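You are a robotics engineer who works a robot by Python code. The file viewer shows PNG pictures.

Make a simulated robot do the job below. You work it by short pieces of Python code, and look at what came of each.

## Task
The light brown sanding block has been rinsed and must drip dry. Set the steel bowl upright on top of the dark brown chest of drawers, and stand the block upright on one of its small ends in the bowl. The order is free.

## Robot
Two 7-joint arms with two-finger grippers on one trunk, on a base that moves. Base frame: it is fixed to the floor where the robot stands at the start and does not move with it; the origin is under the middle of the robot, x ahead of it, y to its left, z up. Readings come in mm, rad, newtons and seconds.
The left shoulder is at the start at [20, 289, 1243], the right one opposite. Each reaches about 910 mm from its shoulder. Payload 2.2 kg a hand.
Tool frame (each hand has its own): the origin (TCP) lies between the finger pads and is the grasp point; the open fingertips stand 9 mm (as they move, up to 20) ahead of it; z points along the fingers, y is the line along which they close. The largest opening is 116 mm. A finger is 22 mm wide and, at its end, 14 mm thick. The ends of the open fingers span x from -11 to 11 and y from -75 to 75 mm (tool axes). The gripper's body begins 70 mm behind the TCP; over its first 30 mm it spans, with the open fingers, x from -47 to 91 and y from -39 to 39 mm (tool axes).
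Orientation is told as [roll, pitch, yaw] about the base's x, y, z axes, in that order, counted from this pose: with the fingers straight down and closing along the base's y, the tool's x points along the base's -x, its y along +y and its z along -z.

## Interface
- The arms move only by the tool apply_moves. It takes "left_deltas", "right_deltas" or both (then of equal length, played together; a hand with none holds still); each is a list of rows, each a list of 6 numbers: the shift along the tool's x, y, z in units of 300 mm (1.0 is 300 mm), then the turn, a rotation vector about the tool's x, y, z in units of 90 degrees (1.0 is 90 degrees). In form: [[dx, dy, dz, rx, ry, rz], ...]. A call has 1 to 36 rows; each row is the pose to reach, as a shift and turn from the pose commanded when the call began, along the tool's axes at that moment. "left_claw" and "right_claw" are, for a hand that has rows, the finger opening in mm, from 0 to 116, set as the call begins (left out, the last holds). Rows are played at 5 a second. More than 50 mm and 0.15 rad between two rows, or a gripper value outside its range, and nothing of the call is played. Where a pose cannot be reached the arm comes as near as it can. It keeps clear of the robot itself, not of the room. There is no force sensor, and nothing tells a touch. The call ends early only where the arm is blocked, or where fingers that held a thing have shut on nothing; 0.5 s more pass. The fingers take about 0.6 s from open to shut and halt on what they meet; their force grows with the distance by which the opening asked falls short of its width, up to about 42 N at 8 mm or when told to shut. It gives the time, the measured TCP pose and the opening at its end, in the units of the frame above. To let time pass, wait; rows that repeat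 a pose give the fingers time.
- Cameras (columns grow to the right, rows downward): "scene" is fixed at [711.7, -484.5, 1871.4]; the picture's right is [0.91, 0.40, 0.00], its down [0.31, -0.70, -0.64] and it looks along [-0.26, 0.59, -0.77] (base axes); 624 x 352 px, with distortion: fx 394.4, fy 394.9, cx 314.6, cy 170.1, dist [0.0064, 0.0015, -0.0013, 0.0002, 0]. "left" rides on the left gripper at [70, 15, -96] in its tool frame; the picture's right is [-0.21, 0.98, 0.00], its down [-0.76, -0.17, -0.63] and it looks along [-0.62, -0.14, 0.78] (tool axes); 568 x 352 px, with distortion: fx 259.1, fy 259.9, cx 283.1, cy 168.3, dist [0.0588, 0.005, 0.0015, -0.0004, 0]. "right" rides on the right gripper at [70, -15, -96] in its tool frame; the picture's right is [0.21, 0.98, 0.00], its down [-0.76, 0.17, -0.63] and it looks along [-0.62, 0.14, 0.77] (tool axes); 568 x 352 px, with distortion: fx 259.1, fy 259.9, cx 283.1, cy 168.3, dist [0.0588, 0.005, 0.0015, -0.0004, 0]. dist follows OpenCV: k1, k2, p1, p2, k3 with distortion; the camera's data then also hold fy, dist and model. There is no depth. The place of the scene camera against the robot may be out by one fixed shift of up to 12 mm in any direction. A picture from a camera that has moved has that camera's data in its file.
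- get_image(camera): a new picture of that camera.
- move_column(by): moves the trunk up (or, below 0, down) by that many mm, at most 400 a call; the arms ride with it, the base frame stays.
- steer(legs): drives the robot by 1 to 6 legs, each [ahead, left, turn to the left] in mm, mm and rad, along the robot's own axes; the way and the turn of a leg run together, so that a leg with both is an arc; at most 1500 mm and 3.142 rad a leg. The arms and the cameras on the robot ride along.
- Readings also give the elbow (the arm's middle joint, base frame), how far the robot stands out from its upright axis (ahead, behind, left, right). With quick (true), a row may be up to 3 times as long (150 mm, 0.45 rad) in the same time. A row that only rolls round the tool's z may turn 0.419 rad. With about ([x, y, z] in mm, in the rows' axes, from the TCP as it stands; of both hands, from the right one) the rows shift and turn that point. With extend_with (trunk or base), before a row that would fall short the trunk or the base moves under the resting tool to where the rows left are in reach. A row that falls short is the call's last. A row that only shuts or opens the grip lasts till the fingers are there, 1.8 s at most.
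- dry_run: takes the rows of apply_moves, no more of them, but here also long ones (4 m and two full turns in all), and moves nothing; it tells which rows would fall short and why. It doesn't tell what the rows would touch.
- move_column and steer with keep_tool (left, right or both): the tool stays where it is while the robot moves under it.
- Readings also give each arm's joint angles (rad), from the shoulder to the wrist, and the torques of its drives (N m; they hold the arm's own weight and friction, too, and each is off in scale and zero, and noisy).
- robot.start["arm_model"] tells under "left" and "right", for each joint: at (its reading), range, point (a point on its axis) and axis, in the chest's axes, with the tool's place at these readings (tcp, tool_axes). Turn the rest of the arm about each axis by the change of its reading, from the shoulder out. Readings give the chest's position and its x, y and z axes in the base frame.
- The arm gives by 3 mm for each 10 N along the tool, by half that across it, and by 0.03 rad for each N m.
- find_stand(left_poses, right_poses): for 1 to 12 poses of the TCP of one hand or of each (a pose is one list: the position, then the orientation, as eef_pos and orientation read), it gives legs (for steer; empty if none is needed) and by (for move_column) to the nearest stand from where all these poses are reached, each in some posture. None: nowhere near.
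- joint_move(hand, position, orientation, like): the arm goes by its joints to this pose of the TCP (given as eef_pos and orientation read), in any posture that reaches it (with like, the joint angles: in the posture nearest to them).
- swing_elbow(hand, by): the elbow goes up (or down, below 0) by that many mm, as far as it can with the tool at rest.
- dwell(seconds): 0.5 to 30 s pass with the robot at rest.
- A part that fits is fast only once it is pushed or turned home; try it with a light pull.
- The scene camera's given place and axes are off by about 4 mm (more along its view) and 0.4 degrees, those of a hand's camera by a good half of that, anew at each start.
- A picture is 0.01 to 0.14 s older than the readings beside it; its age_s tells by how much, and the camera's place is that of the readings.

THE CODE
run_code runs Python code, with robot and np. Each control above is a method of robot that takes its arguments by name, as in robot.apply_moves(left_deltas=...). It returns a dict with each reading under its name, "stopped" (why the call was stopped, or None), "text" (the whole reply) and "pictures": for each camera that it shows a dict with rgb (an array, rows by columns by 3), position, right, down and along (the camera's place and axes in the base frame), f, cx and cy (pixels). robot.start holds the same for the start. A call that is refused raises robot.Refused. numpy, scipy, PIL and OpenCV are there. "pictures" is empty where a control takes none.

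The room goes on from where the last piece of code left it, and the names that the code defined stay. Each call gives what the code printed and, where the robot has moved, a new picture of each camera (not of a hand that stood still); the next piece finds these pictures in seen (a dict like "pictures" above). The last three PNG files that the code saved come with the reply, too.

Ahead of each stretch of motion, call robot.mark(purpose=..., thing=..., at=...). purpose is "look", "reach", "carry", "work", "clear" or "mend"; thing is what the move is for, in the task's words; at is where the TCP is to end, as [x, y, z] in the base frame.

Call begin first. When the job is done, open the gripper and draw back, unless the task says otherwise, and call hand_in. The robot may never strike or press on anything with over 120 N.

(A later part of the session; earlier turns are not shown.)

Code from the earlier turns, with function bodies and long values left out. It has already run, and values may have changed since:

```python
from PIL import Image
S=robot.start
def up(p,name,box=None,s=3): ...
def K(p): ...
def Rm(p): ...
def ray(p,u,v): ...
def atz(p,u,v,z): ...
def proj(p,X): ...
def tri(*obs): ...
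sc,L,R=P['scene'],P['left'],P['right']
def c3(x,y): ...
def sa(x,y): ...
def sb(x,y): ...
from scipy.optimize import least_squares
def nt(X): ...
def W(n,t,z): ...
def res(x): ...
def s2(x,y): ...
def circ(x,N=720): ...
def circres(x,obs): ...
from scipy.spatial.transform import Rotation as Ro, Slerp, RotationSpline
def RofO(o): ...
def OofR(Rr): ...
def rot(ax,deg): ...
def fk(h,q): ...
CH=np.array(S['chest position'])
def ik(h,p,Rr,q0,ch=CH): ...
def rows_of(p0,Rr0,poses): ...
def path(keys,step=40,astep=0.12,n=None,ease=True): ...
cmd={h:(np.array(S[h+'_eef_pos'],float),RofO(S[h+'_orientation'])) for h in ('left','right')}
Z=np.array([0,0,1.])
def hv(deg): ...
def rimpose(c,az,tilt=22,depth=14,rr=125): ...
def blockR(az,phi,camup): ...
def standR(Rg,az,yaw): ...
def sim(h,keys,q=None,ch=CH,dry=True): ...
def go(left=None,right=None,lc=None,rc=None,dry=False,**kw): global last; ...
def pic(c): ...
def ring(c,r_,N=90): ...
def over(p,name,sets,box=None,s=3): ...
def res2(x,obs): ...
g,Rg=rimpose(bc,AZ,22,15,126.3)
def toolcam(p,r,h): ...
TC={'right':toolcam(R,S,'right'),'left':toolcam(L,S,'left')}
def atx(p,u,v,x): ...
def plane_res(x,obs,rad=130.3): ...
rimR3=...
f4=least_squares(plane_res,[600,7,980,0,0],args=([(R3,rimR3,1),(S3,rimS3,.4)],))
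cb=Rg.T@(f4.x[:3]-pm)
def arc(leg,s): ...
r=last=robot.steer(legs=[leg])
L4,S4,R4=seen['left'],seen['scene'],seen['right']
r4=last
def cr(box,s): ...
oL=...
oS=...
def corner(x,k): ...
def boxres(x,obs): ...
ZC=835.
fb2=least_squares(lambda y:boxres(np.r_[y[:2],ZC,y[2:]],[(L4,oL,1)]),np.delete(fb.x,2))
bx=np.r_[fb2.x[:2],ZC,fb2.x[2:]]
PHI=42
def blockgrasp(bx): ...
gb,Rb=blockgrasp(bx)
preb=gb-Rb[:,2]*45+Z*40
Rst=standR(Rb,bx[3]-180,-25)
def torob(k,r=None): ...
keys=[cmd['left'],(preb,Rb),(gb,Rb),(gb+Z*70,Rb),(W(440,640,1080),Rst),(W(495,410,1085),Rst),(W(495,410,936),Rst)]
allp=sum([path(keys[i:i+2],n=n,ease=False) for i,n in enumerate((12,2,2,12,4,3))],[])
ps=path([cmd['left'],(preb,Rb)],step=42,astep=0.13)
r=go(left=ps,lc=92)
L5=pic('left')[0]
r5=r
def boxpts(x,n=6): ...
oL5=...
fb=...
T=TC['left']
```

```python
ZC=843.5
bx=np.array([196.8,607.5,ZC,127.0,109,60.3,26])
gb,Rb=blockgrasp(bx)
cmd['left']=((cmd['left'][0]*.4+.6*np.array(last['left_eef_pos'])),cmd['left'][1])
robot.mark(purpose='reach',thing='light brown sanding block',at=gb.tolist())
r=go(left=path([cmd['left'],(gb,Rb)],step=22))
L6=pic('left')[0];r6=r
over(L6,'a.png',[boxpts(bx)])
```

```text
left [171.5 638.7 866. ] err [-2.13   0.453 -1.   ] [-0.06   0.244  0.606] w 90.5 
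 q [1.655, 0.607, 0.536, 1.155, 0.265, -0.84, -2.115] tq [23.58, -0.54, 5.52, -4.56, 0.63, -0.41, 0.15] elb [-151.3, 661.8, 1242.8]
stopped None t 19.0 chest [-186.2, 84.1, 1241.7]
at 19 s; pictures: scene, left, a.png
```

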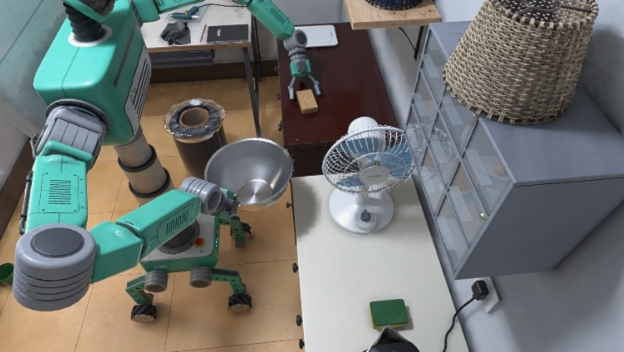

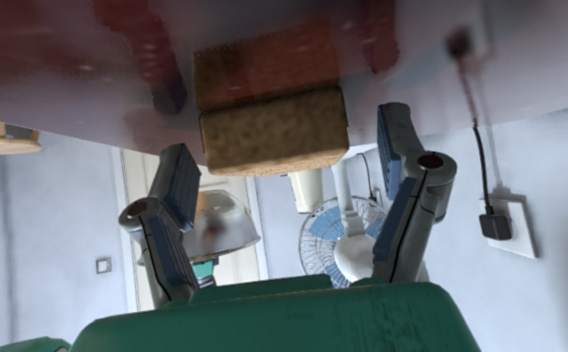

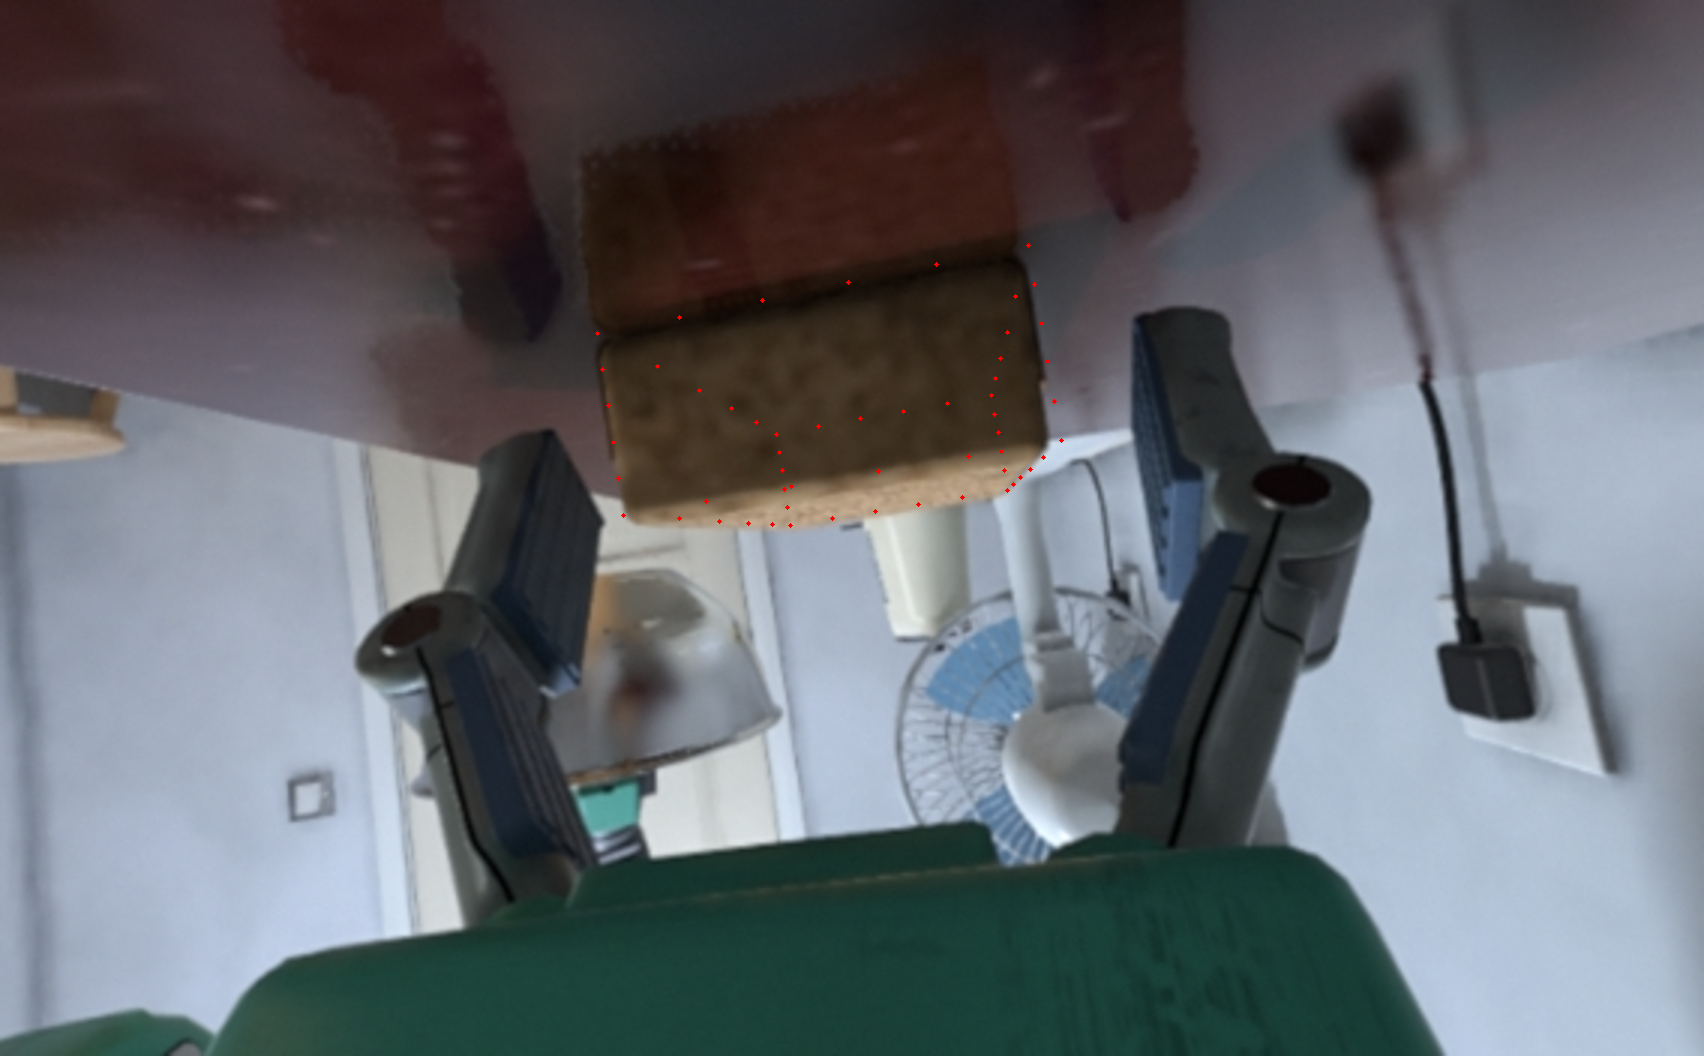

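```python
r=go(left=[cmd['left']],lc=52)
L7=pic('left')[0];r7=r
over(L7,'a.png',[boxpts(bx)])
```

```text
left [172.4 637.3 866.7] err [-1.23  -0.947 -0.3  ] [-0.128  0.24   0.105] w 58.8 
 q [1.656, 0.604, 0.534, 1.15, 0.262, -0.848, -2.115] tq [23.97, 0.22, 5.17, -4.54, 0.6, -0.41, 0.08] elb [-147.7, 666.2, 1240.3]
stopped None t 19.8 chest [-186.2, 84.1, 1241.7]
at 20 s; pictures: scene, left, a.png
```

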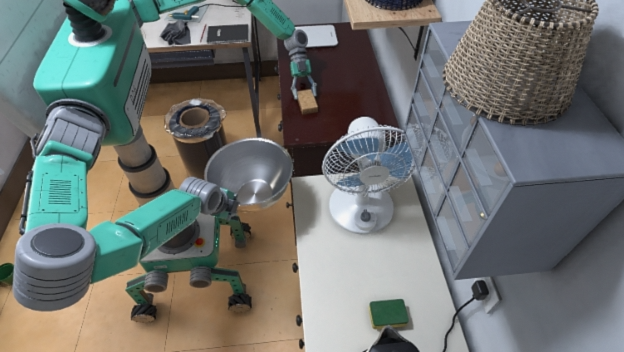

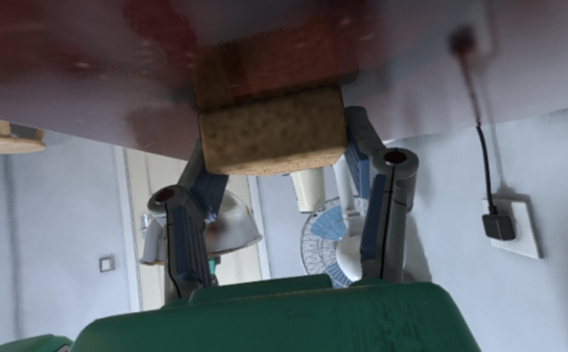

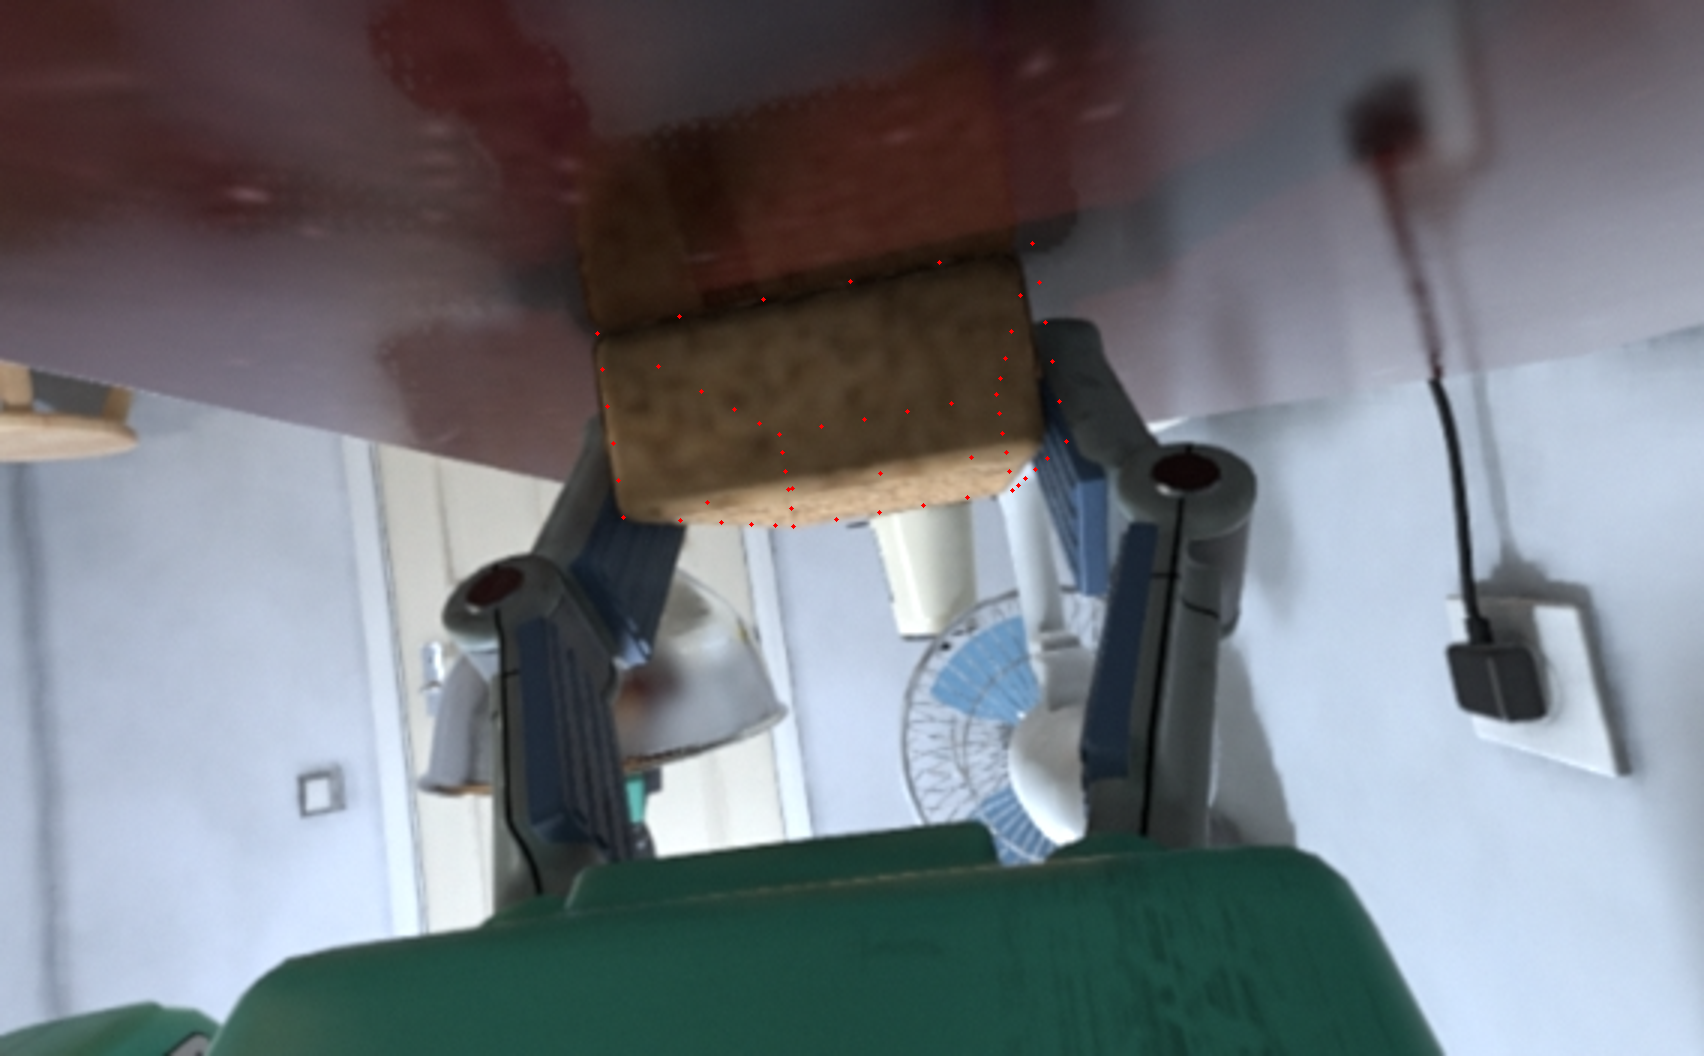

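```python
pm=np.array(r4['right_eef_pos']);Rmm=RofO(r4['right_orientation'])
def ringn(x,rad=130.3,N=72,dz=0):
    n=np.array([x[3],x[4],1.]);n/=np.linalg.norm(n);u=np.cross([0,1,0],n);u/=np.linalg.norm(u);v=np.cross(n,u)
    th=np.linspace(0,2*np.pi,N,endpoint=False);return x[:3]+n*dz+rad*(np.outer(np.cos(th),u)+np.outer(np.sin(th),v))
nb=Rmm@Rg.T@np.array([f4.x[3],f4.x[4],1]);x0=np.r_[pm+Rmm@cb,nb[:2]/nb[2]];print(x0)
sets=[ringn(x0),ringn(x0,57,24,-126)]
over(S4,'a.png',sets,(195,125,305,220),10)
over(L4,'b.png',sets,(0,155,120,295),8)
over(L6,'c.png',sets,(125,175,275,285),8)
```

```text
[234.8   127.214 987.507  -0.038  -0.007]
at 20 s; pictures: a.png, b.png, c.png
```

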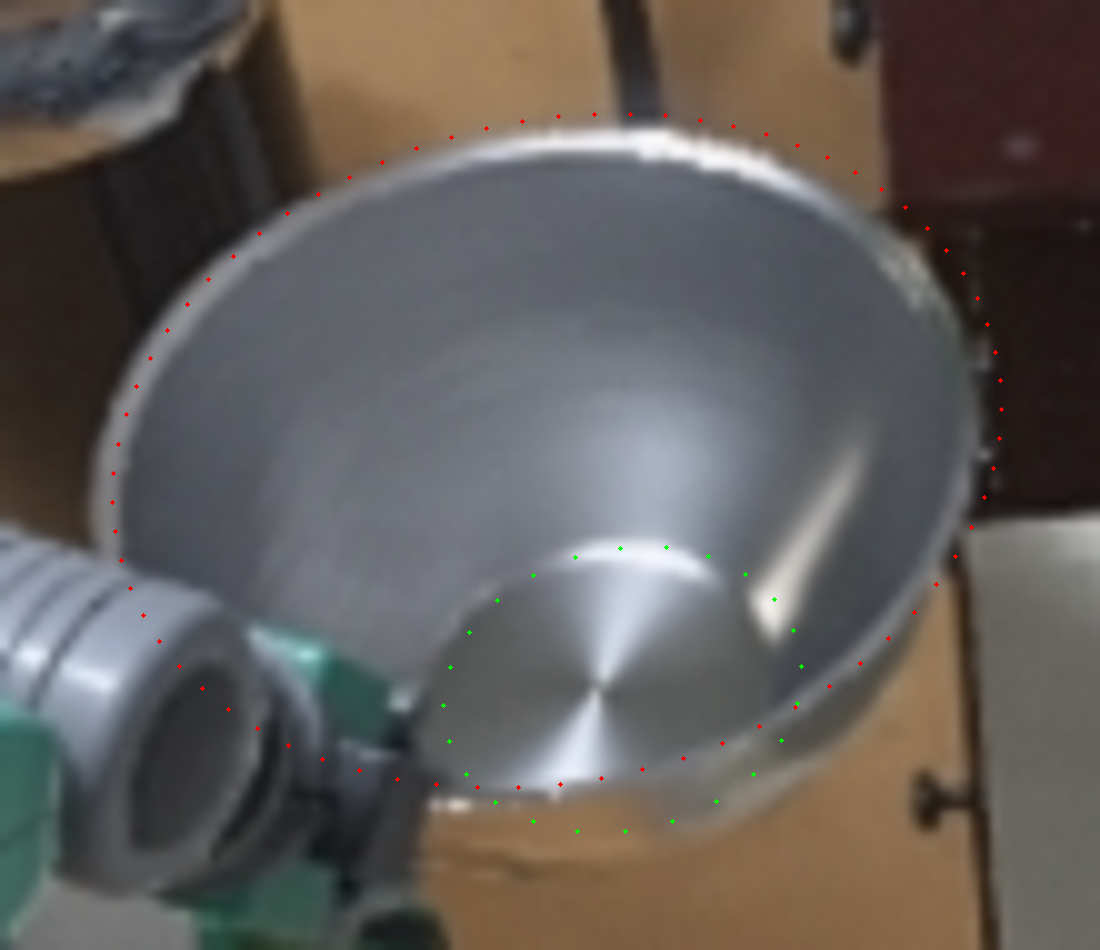

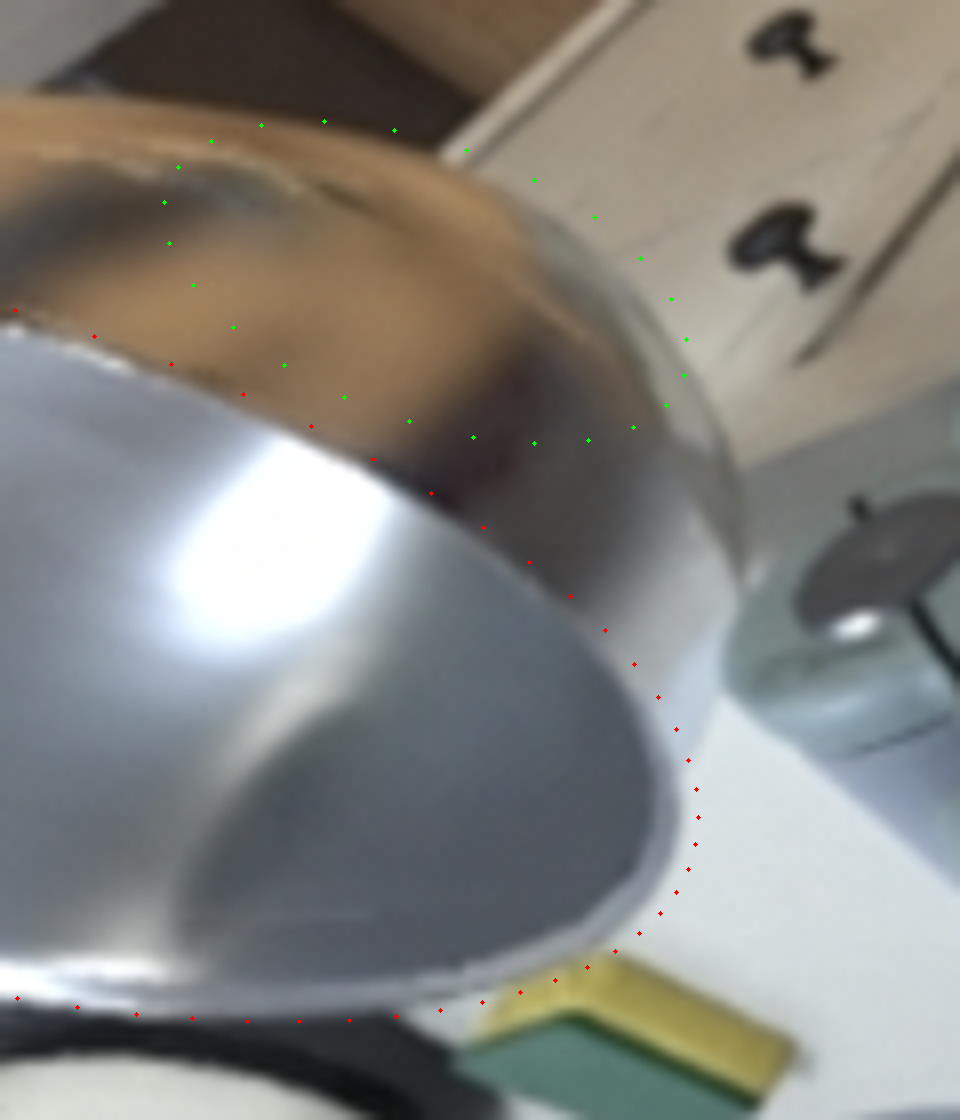

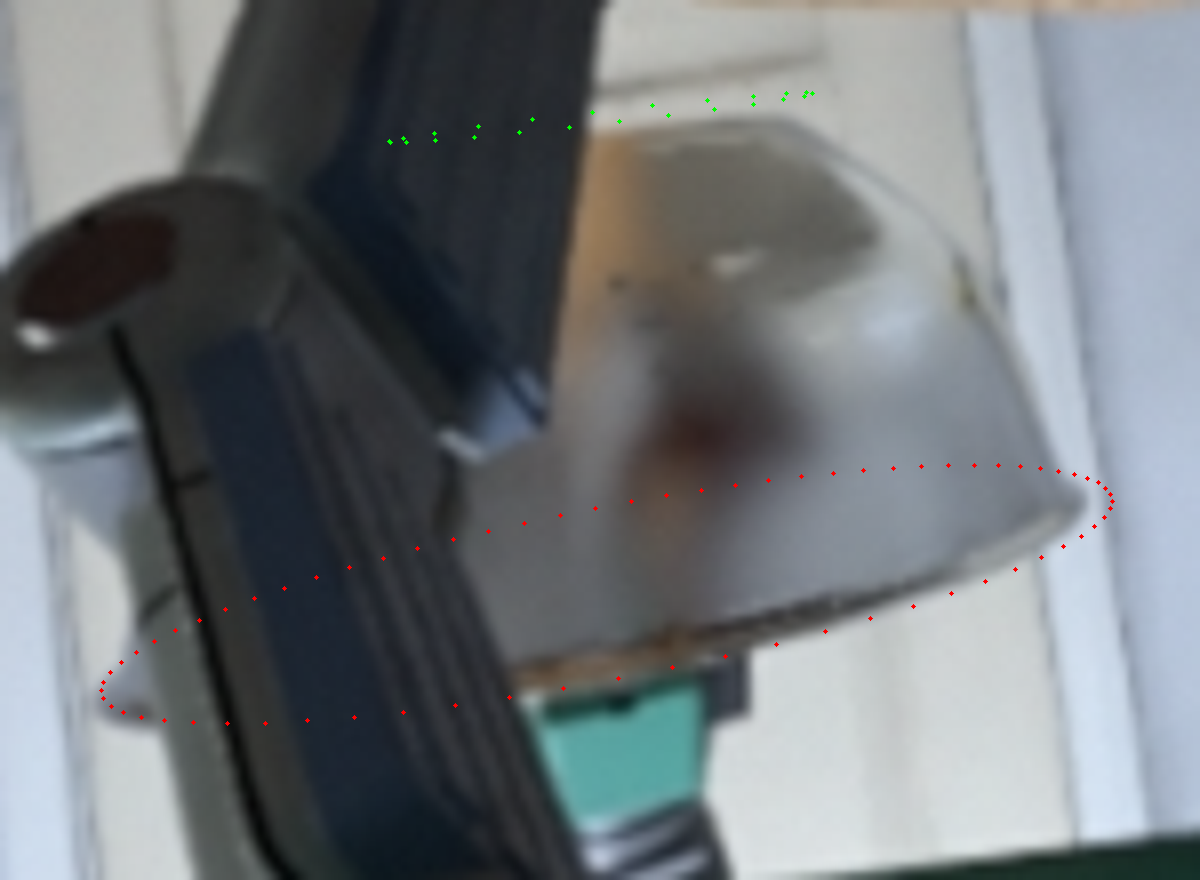

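```python
a_,b_,c_=cr((195,125),10),cr((0,155),8),cr((125,175),8)
oS4=[a_(*q) for q in [(90,510),(110,410),(185,295),(300,203),(450,145),(600,125),(760,150),(880,220),(955,310),(982,410),(965,520),(900,625),(790,715),(670,775),(560,802),(450,810)]]
oL4=[b_(*q) for q in [(15,315),(130,358),(300,432),(480,535),(600,640),(662,735),(681,810),(665,880),(600,942),(480,990),(350,1014),(200,1020),(20,1000)]]
oL6=[c_(*q) for q in [(1086,500),(1060,535),(980,572),(850,617),(700,660),(530,695),(150,725),(98,708)]]
def imres(x,obs):
    r=[]
    for p,pts,w,rad,dz in obs:
        X=ringn(x,rad(x),1440,dz(x));X=X[(X-p['position'])@p['along']>30];uv=proj(p,X)
        for q in pts:
            i=min(np.argmin(np.linalg.norm(uv-q,axis=1)),len(uv)-2);t_=uv[i+1]-uv[i];t_/=np.linalg.norm(t_);d=q-uv[i]
            r.append(w*(d[0]*t_[1]-d[1]*t_[0]))
    return np.array(r)
RR=lambda x:x[5];Z0=lambda x:0
obs=[(S4,oS4,1,RR,Z0),(L4,oL4,1,RR,Z0),(L6,oL6,1,RR,Z0)]
for ob in (obs,obs[1:],obs+[(R4,rimR3,.2,RR,Z0)]):
    f5=least_squares(imres,np.r_[x0,130],args=(ob,),x_scale=[1,1,1,.01,.01,1]);print(f5.x,np.abs(f5.fun).mean())
n5=np.r_[f5.x[3:5],1];n5/=np.linalg.norm(n5)
def axis_hit(p,q):
    o,d=ray(p,*q);A=np.c_[n5,-d];s=np.linalg.lstsq(A,o-f5.x[:3],rcond=None)[0];return s[0],np.linalg.norm(A@s-(o-f5.x[:3]))
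print('inner bottom',axis_hit(S4,a_(597,690)),'outer bottom',axis_hit(L6,c_(595,140)))
sets=[ringn(f5.x,f5.x[5]),ringn(f5.x,55,24,-117)]
over(L6,'a.png',sets,(125,175,275,285),8);over(L5,'b.png',sets,(150,150,275,245),8);over(R4,'c.png',sets,None,2)
```

```text
[232.896 121.448 987.566  -0.028   0.    131.339] 0.41141357476616436
[231.833 126.498 989.695  -0.033   0.012 128.087] 0.3075974150302565
[233.116 122.325 988.289  -0.026   0.006 130.723] 0.39442072571124126
inner bottom (np.float64(-122.48954062534474), np.float64(1.5437259828388978)) outer bottom (np.float64(-120.92396265660953), np.float64(0.5764883056646423))
at 20 s; pictures: a.png, b.png, c.png
```

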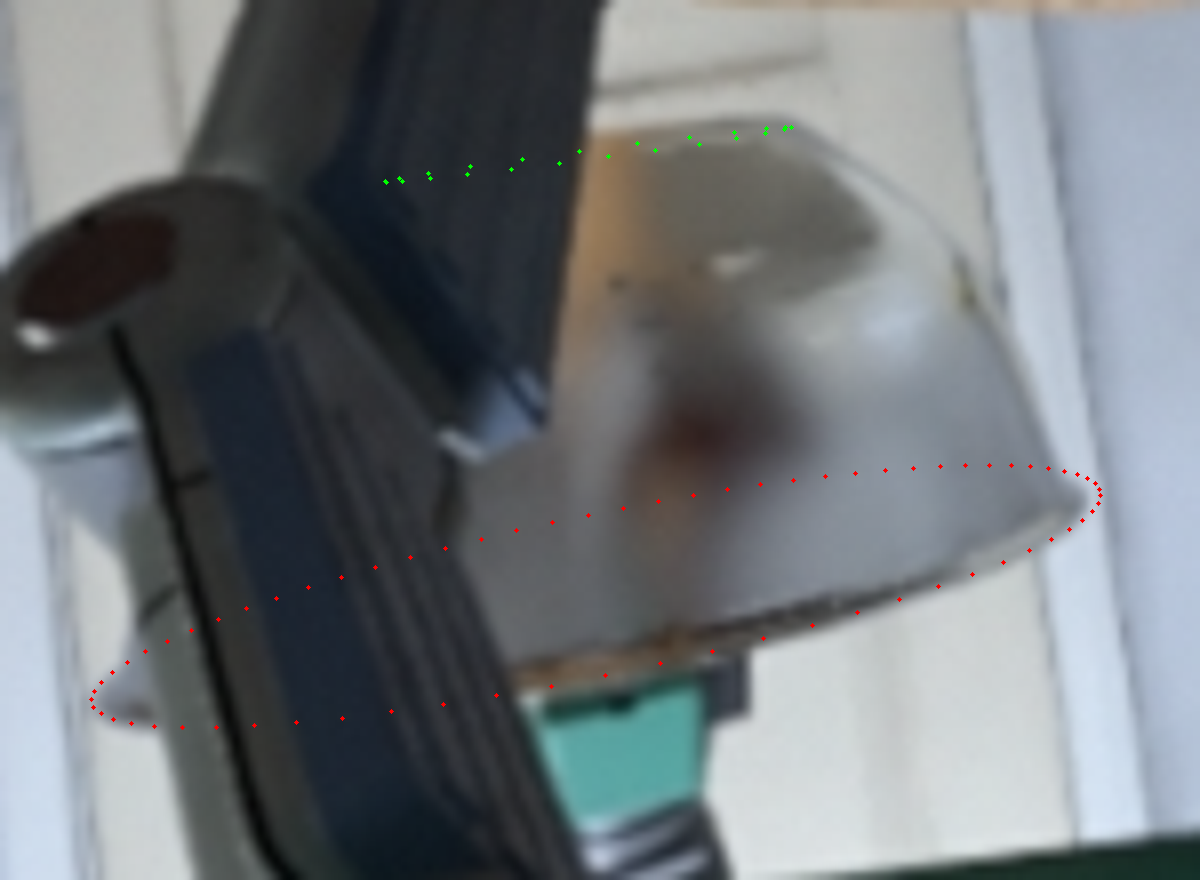

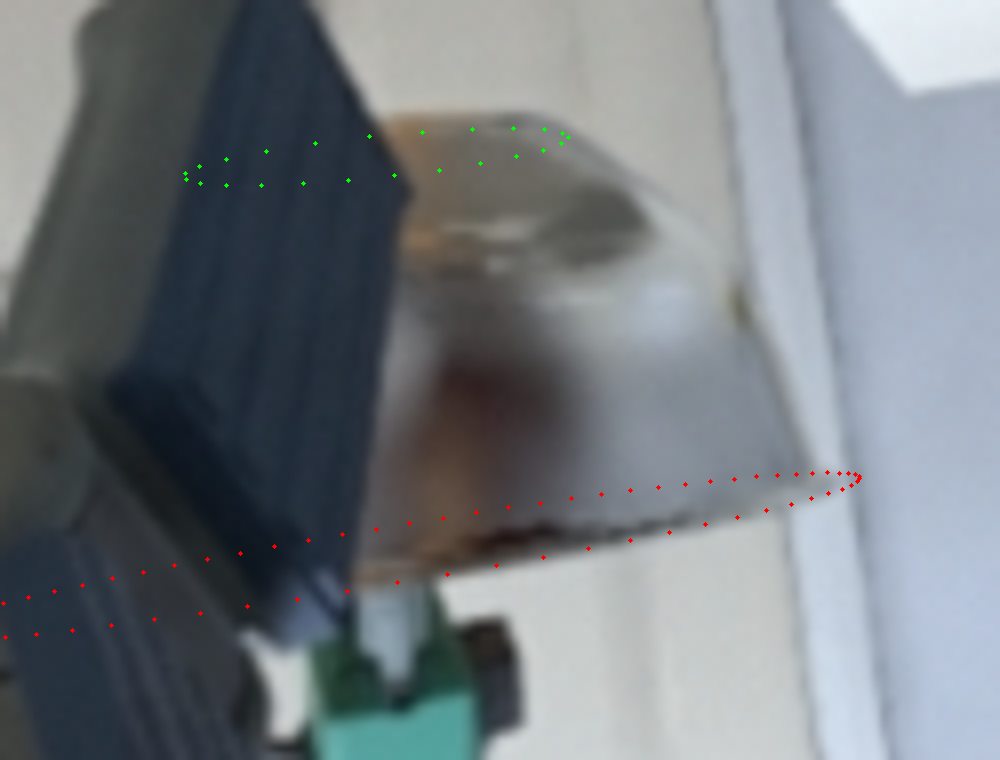

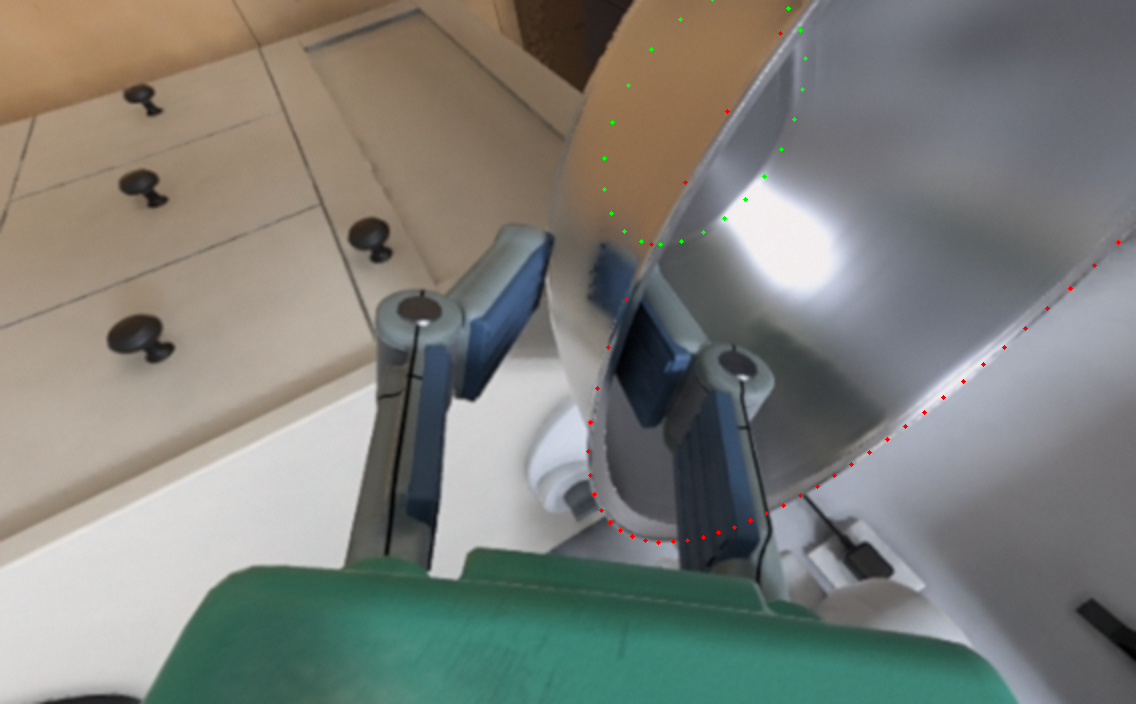

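```python
xb=np.array([233,122.5,988.3,-0.023,0.004]);nb=np.r_[xb[3:],1];nb/=np.linalg.norm(nb)
cbt=Rmm.T@(xb[:3]-pm);nbt=Rmm.T@nb;HB=121
ax=np.cross(nb,Z);Rlev=Ro.from_rotvec(ax).as_matrix()@Rmm
Rp=rot(Z,-6)@Rlev
BP=W(500,400,ZC+HB)
def rp(c,Rr=Rp): return (np.array(c)-Rr@cbt,Rr)
kR=[cmd['right'],rp(W(345,180,1012),Rlev),rp(W(485,382,1008)),rp(BP+Z*18)]
kL=[cmd['left'],(gb+Z*45,Rb),(W(470,530,1020),Slerp([0,1],Ro.from_matrix([Rb,Rst]))(0.45).as_matrix()),(W(475,570,1105),Rst)]
psL=path(kL,step=30,astep=0.115);n=len(psL);psR=path(kR,step=30,n=n);print(n)
go(left=psL,right=psR,dry=True)
pl=np.array(r7['left_eef_pos']);Rl=RofO(r7['left_orientation'])
blk_t=(boxpts(bx)-pl)@Rl
for (p,Rr),(p2,R2_) in zip(psL,psR):
    B=blk_t@Rr.T+p;c=p2+R2_@cbt
    print(nt(p).round(0),'blk low',B[:,2].min().round(0),'bowl',nt(c).round(0),'gap',np.linalg.norm(B[:,None]-ring(c,131)[None],axis=2).min().round(0))
sim('right',[torob(k) for k in kR],q=last['right_joint angles'],dry=False)
```

```text
19
every row is in reach
[466. 469. 877.] blk low 853.0 bowl [266.  -1. 989.] gap 307.0
[466. 469. 896.] blk low 873.0 bowl [272.  17. 992.] gap 283.0
[466. 470. 925.] blk low 900.0 bowl [282.  44. 997.] gap 250.0
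[467. 479. 950.] blk low 917.0 bowl [ 292.   70. 1002.] gap 227.0
[467. 489. 966.] blk low 923.0 bowl [ 303.   96. 1006.] gap 208.0
[468. 498. 979.] blk low 927.0 bowl [ 315.  122. 1009.] gap 191.0
[468. 507. 990.] blk low 929.0 bowl [ 327.  148. 1011.] gap 175.0
[ 469.  516. 1000.] blk low 932.0 bowl [ 341.  173. 1012.] gap 160.0
[ 469.  524. 1011.] blk low 935.0 bowl [ 356.  198. 1012.] gap 145.0
[ 470.  531. 1022.] blk low 941.0 bowl [ 371.  222. 1012.] gap 130.0
[ 471.  537. 1035.] blk low 948.0 bowl [ 387.  246. 1012.] gap 115.0
[ 471.  543. 1047.] blk low 956.0 bowl [ 404.  270. 1012.] gap 101.0
[ 472.  549. 1058.] blk low 964.0 bowl [ 421.  293. 1011.] gap 87.0
[ 473.  554. 1069.] blk low 973.0 bowl [ 438.  316. 1011.] gap 73.0
[ 473.  559. 1079.] blk low 982.0 bowl [ 455.  340. 1010.] gap 58.0
[ 474.  563. 1088.] blk low 992.0 bowl [ 472.  363. 1009.] gap 43.0
[ 474.  567. 1097.] blk low 1001.0 bowl [ 488.  386. 1006.] gap 29.0
[ 475.  569. 1102.] blk low 1008.0 bowl [496. 396. 991.] gap 33.0
[ 475.  570. 1105.] blk low 1012.0 bowl [500. 400. 982.] gap 40.0
   [ 421. -107.  996.] [ 2.05  0.57  0.8   2.19  1.36  0.48 -1.04] 0.0 elb [ 312. -467. 1371.] wr [ 381. -200. 1178.]
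   [551.  99. 993.] [ 1.8   0.03  1.06  1.42  1.74  0.63 -1.23] 0.0 elb [ 379. -271. 1311.] wr [ 502.   12. 1174.]
   [566. 117. 967.] [ 1.72 -0.03  1.06  1.29  1.75  0.63 -1.3 ] 0.0 elb [ 381. -249. 1283.] wr [ 517.   29. 1149.]
at 20 s; pictures: scene
```

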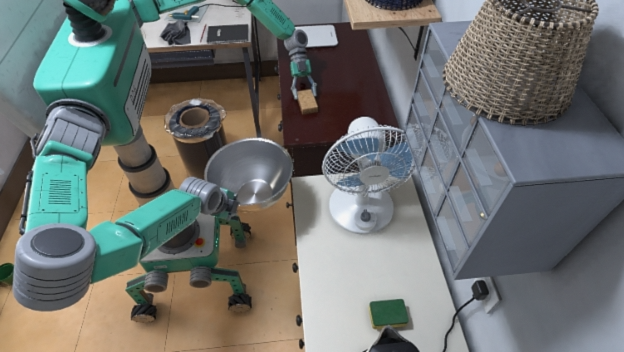

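```python
kL=[cmd['left'],(gb+Z*45,Rb),(W(470,545,1030),Slerp([0,1],Ro.from_matrix([Rb,Rst]))(0.45).as_matrix()),(W(480,585,1112),Rst)]
psL=path(kL,step=30,astep=0.115);n=len(psL);psR=path(kR,step=30,n=n)
t_=robot.dry_run(left_deltas=rows_of(*cmd['left'],psL),right_deltas=rows_of(*cmd['right'],psR))['text'];print(n,t_)
assert 'every row' in t_
robot.mark(purpose='carry',thing='steel bowl and light brown sanding block',at=rp(BP)[0].tolist())
r8=r=go(left=psL,right=psR)
L8,R8,S8=pic('left')[0],pic('right')[0],pic('scene')[0]
def meas(h,r=None): r=r or last;return np.array(r[h+'_eef_pos'],float),RofO(r[h+'_orientation'])
def bowlnow():
    p,Rr=meas('right');n_=Rr@nbt;return np.r_[p+Rr@cbt,n_[:2]/n_[2]]
def blocknow():
    p,Rr=meas('left');return blk_t@Rr.T+p
x8=bowlnow();print(x8);sets=[ringn(x8),ringn(x8,55,24,-119),blocknow()]
over(L8,'a.png',sets);over(S8,'b.png',sets,(240,0,400,160),7)
```

```text
19 every row is in reach
left [ 126.2  747.2 1110.6] err [-2.202  1.453 -1.4  ] [-0.31   0.06   0.333] w 58.8 
 q [2.32, -0.288, -0.311, 1.555, -0.471, -0.654, -1.477] tq [22.87, 1.25, -5.07, -7.42, -0.42, -0.14, 0.2] elb [-30.6, 400.9, 1459.2]
right [238.4 470.9 964.5] err [-1.687  2.357  0.076] [-0.06  -0.203 -0.018] w 11.9 
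 q [1.733, -0.044, 1.052, 1.3, 1.751, 0.628, -1.274] tq [24.93, 3.08, 10.5, -2.23, -0.22, -1.43, 0.16] elb [262.6, 60.4, 1286.9]
stopped None t 24.7 chest [-187.0, 86.0, 1242.3]
[235.459 597.145 982.433  -0.004   0.001]
at 25 s; pictures: scene, right, left, a.png, b.png
```

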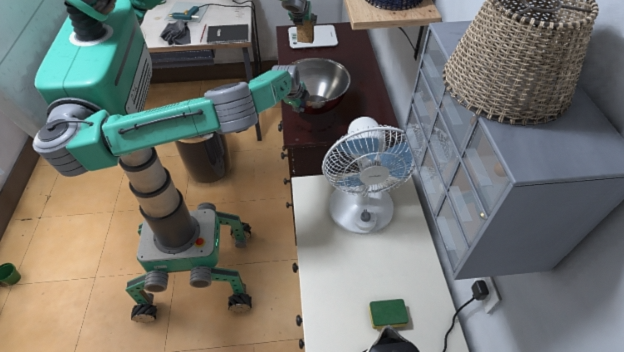

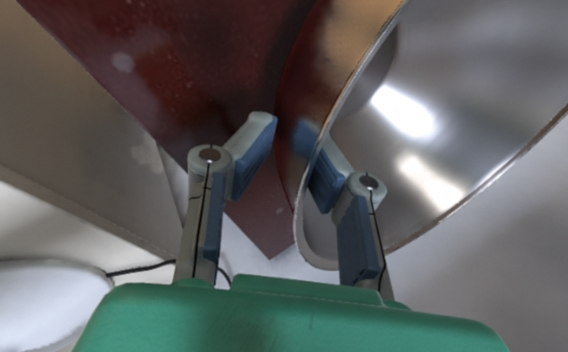

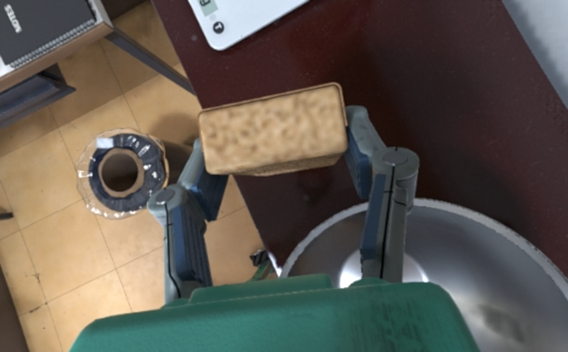

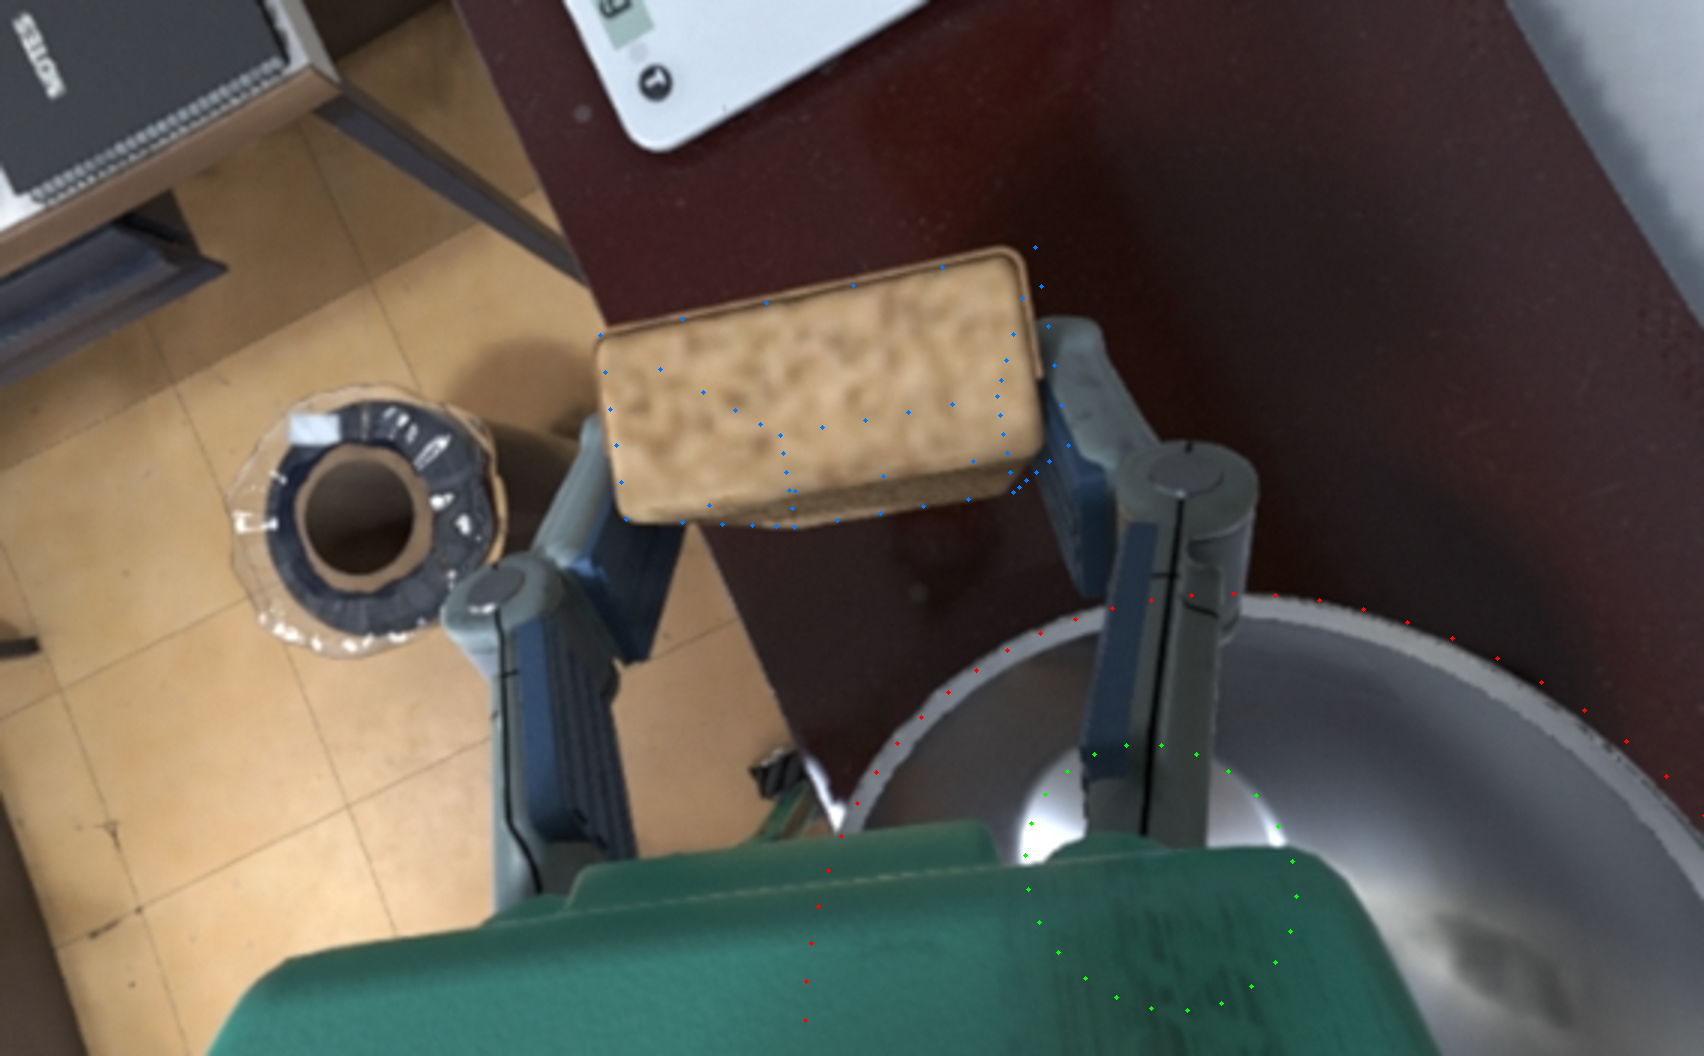

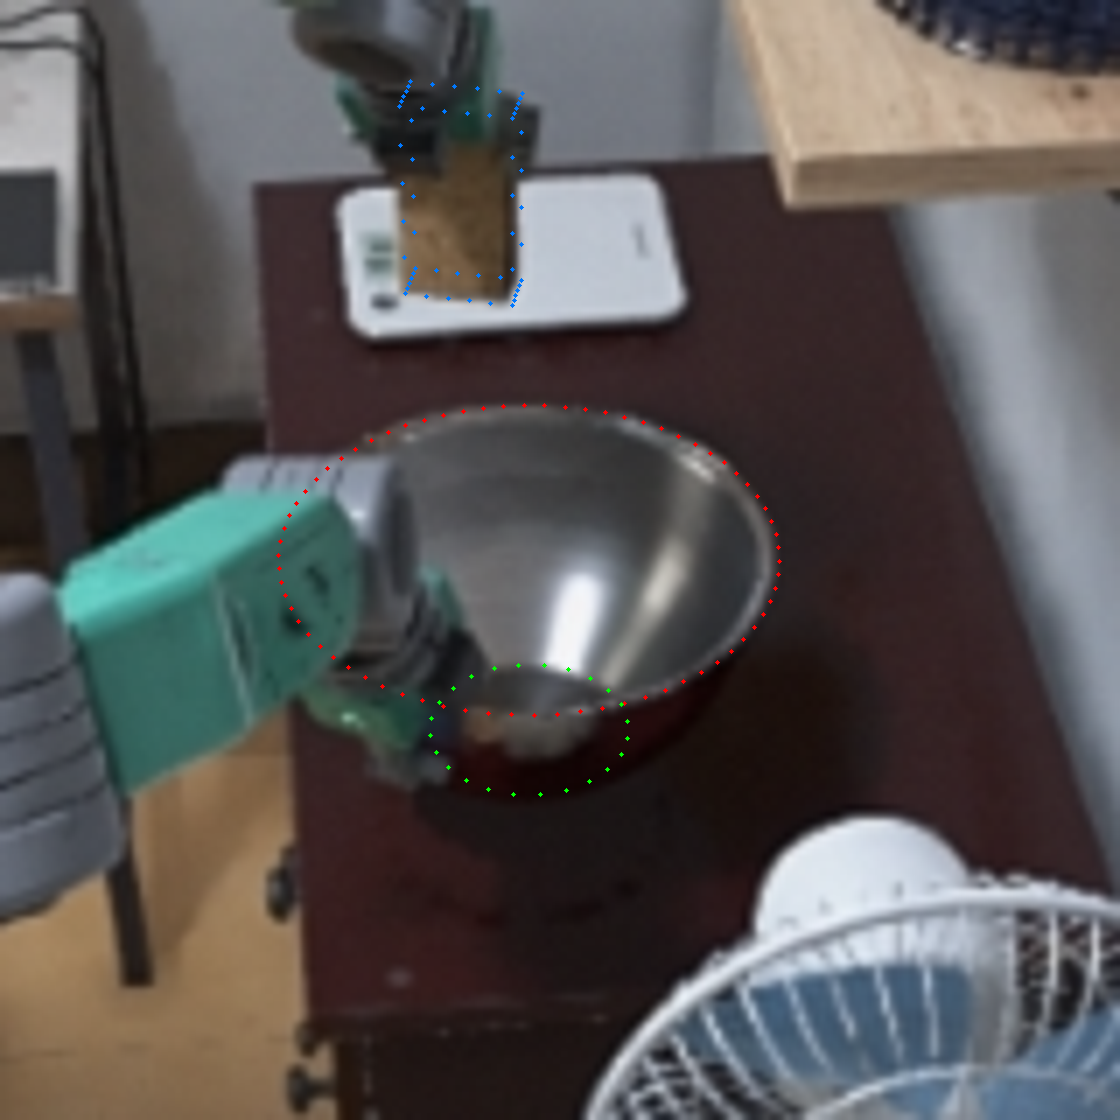

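```python
robot.mark(purpose='carry',thing='steel bowl',at=rp(BP)[0].tolist())
p0=cmd['right'][0]
r=go(right=[(p0-Z*d,Rp) for d in (5,11,16,19,21)])
R9=pic('right')[0]
Image.fromarray(np.vstack([R8['rgb'],R9['rgb']])).resize((1136,1408),Image.BICUBIC).save('a.png')
```

```text
right [240.6 472.5 944.3] err [0.513 3.957 0.876] [ 0.172 -0.035  0.15 ] w 11.9 
 q [1.696, -0.052, 1.037, 1.276, 1.73, 0.6, -1.278] tq [23.64, 1.79, 9.57, -1.51, -0.18, -1.17, 0.2] elb [263.4, 61.9, 1272.5]
stopped None t 26.1 chest [-187.3, 85.6, 1242.4]
at 26 s; pictures: scene, right, a.png
```

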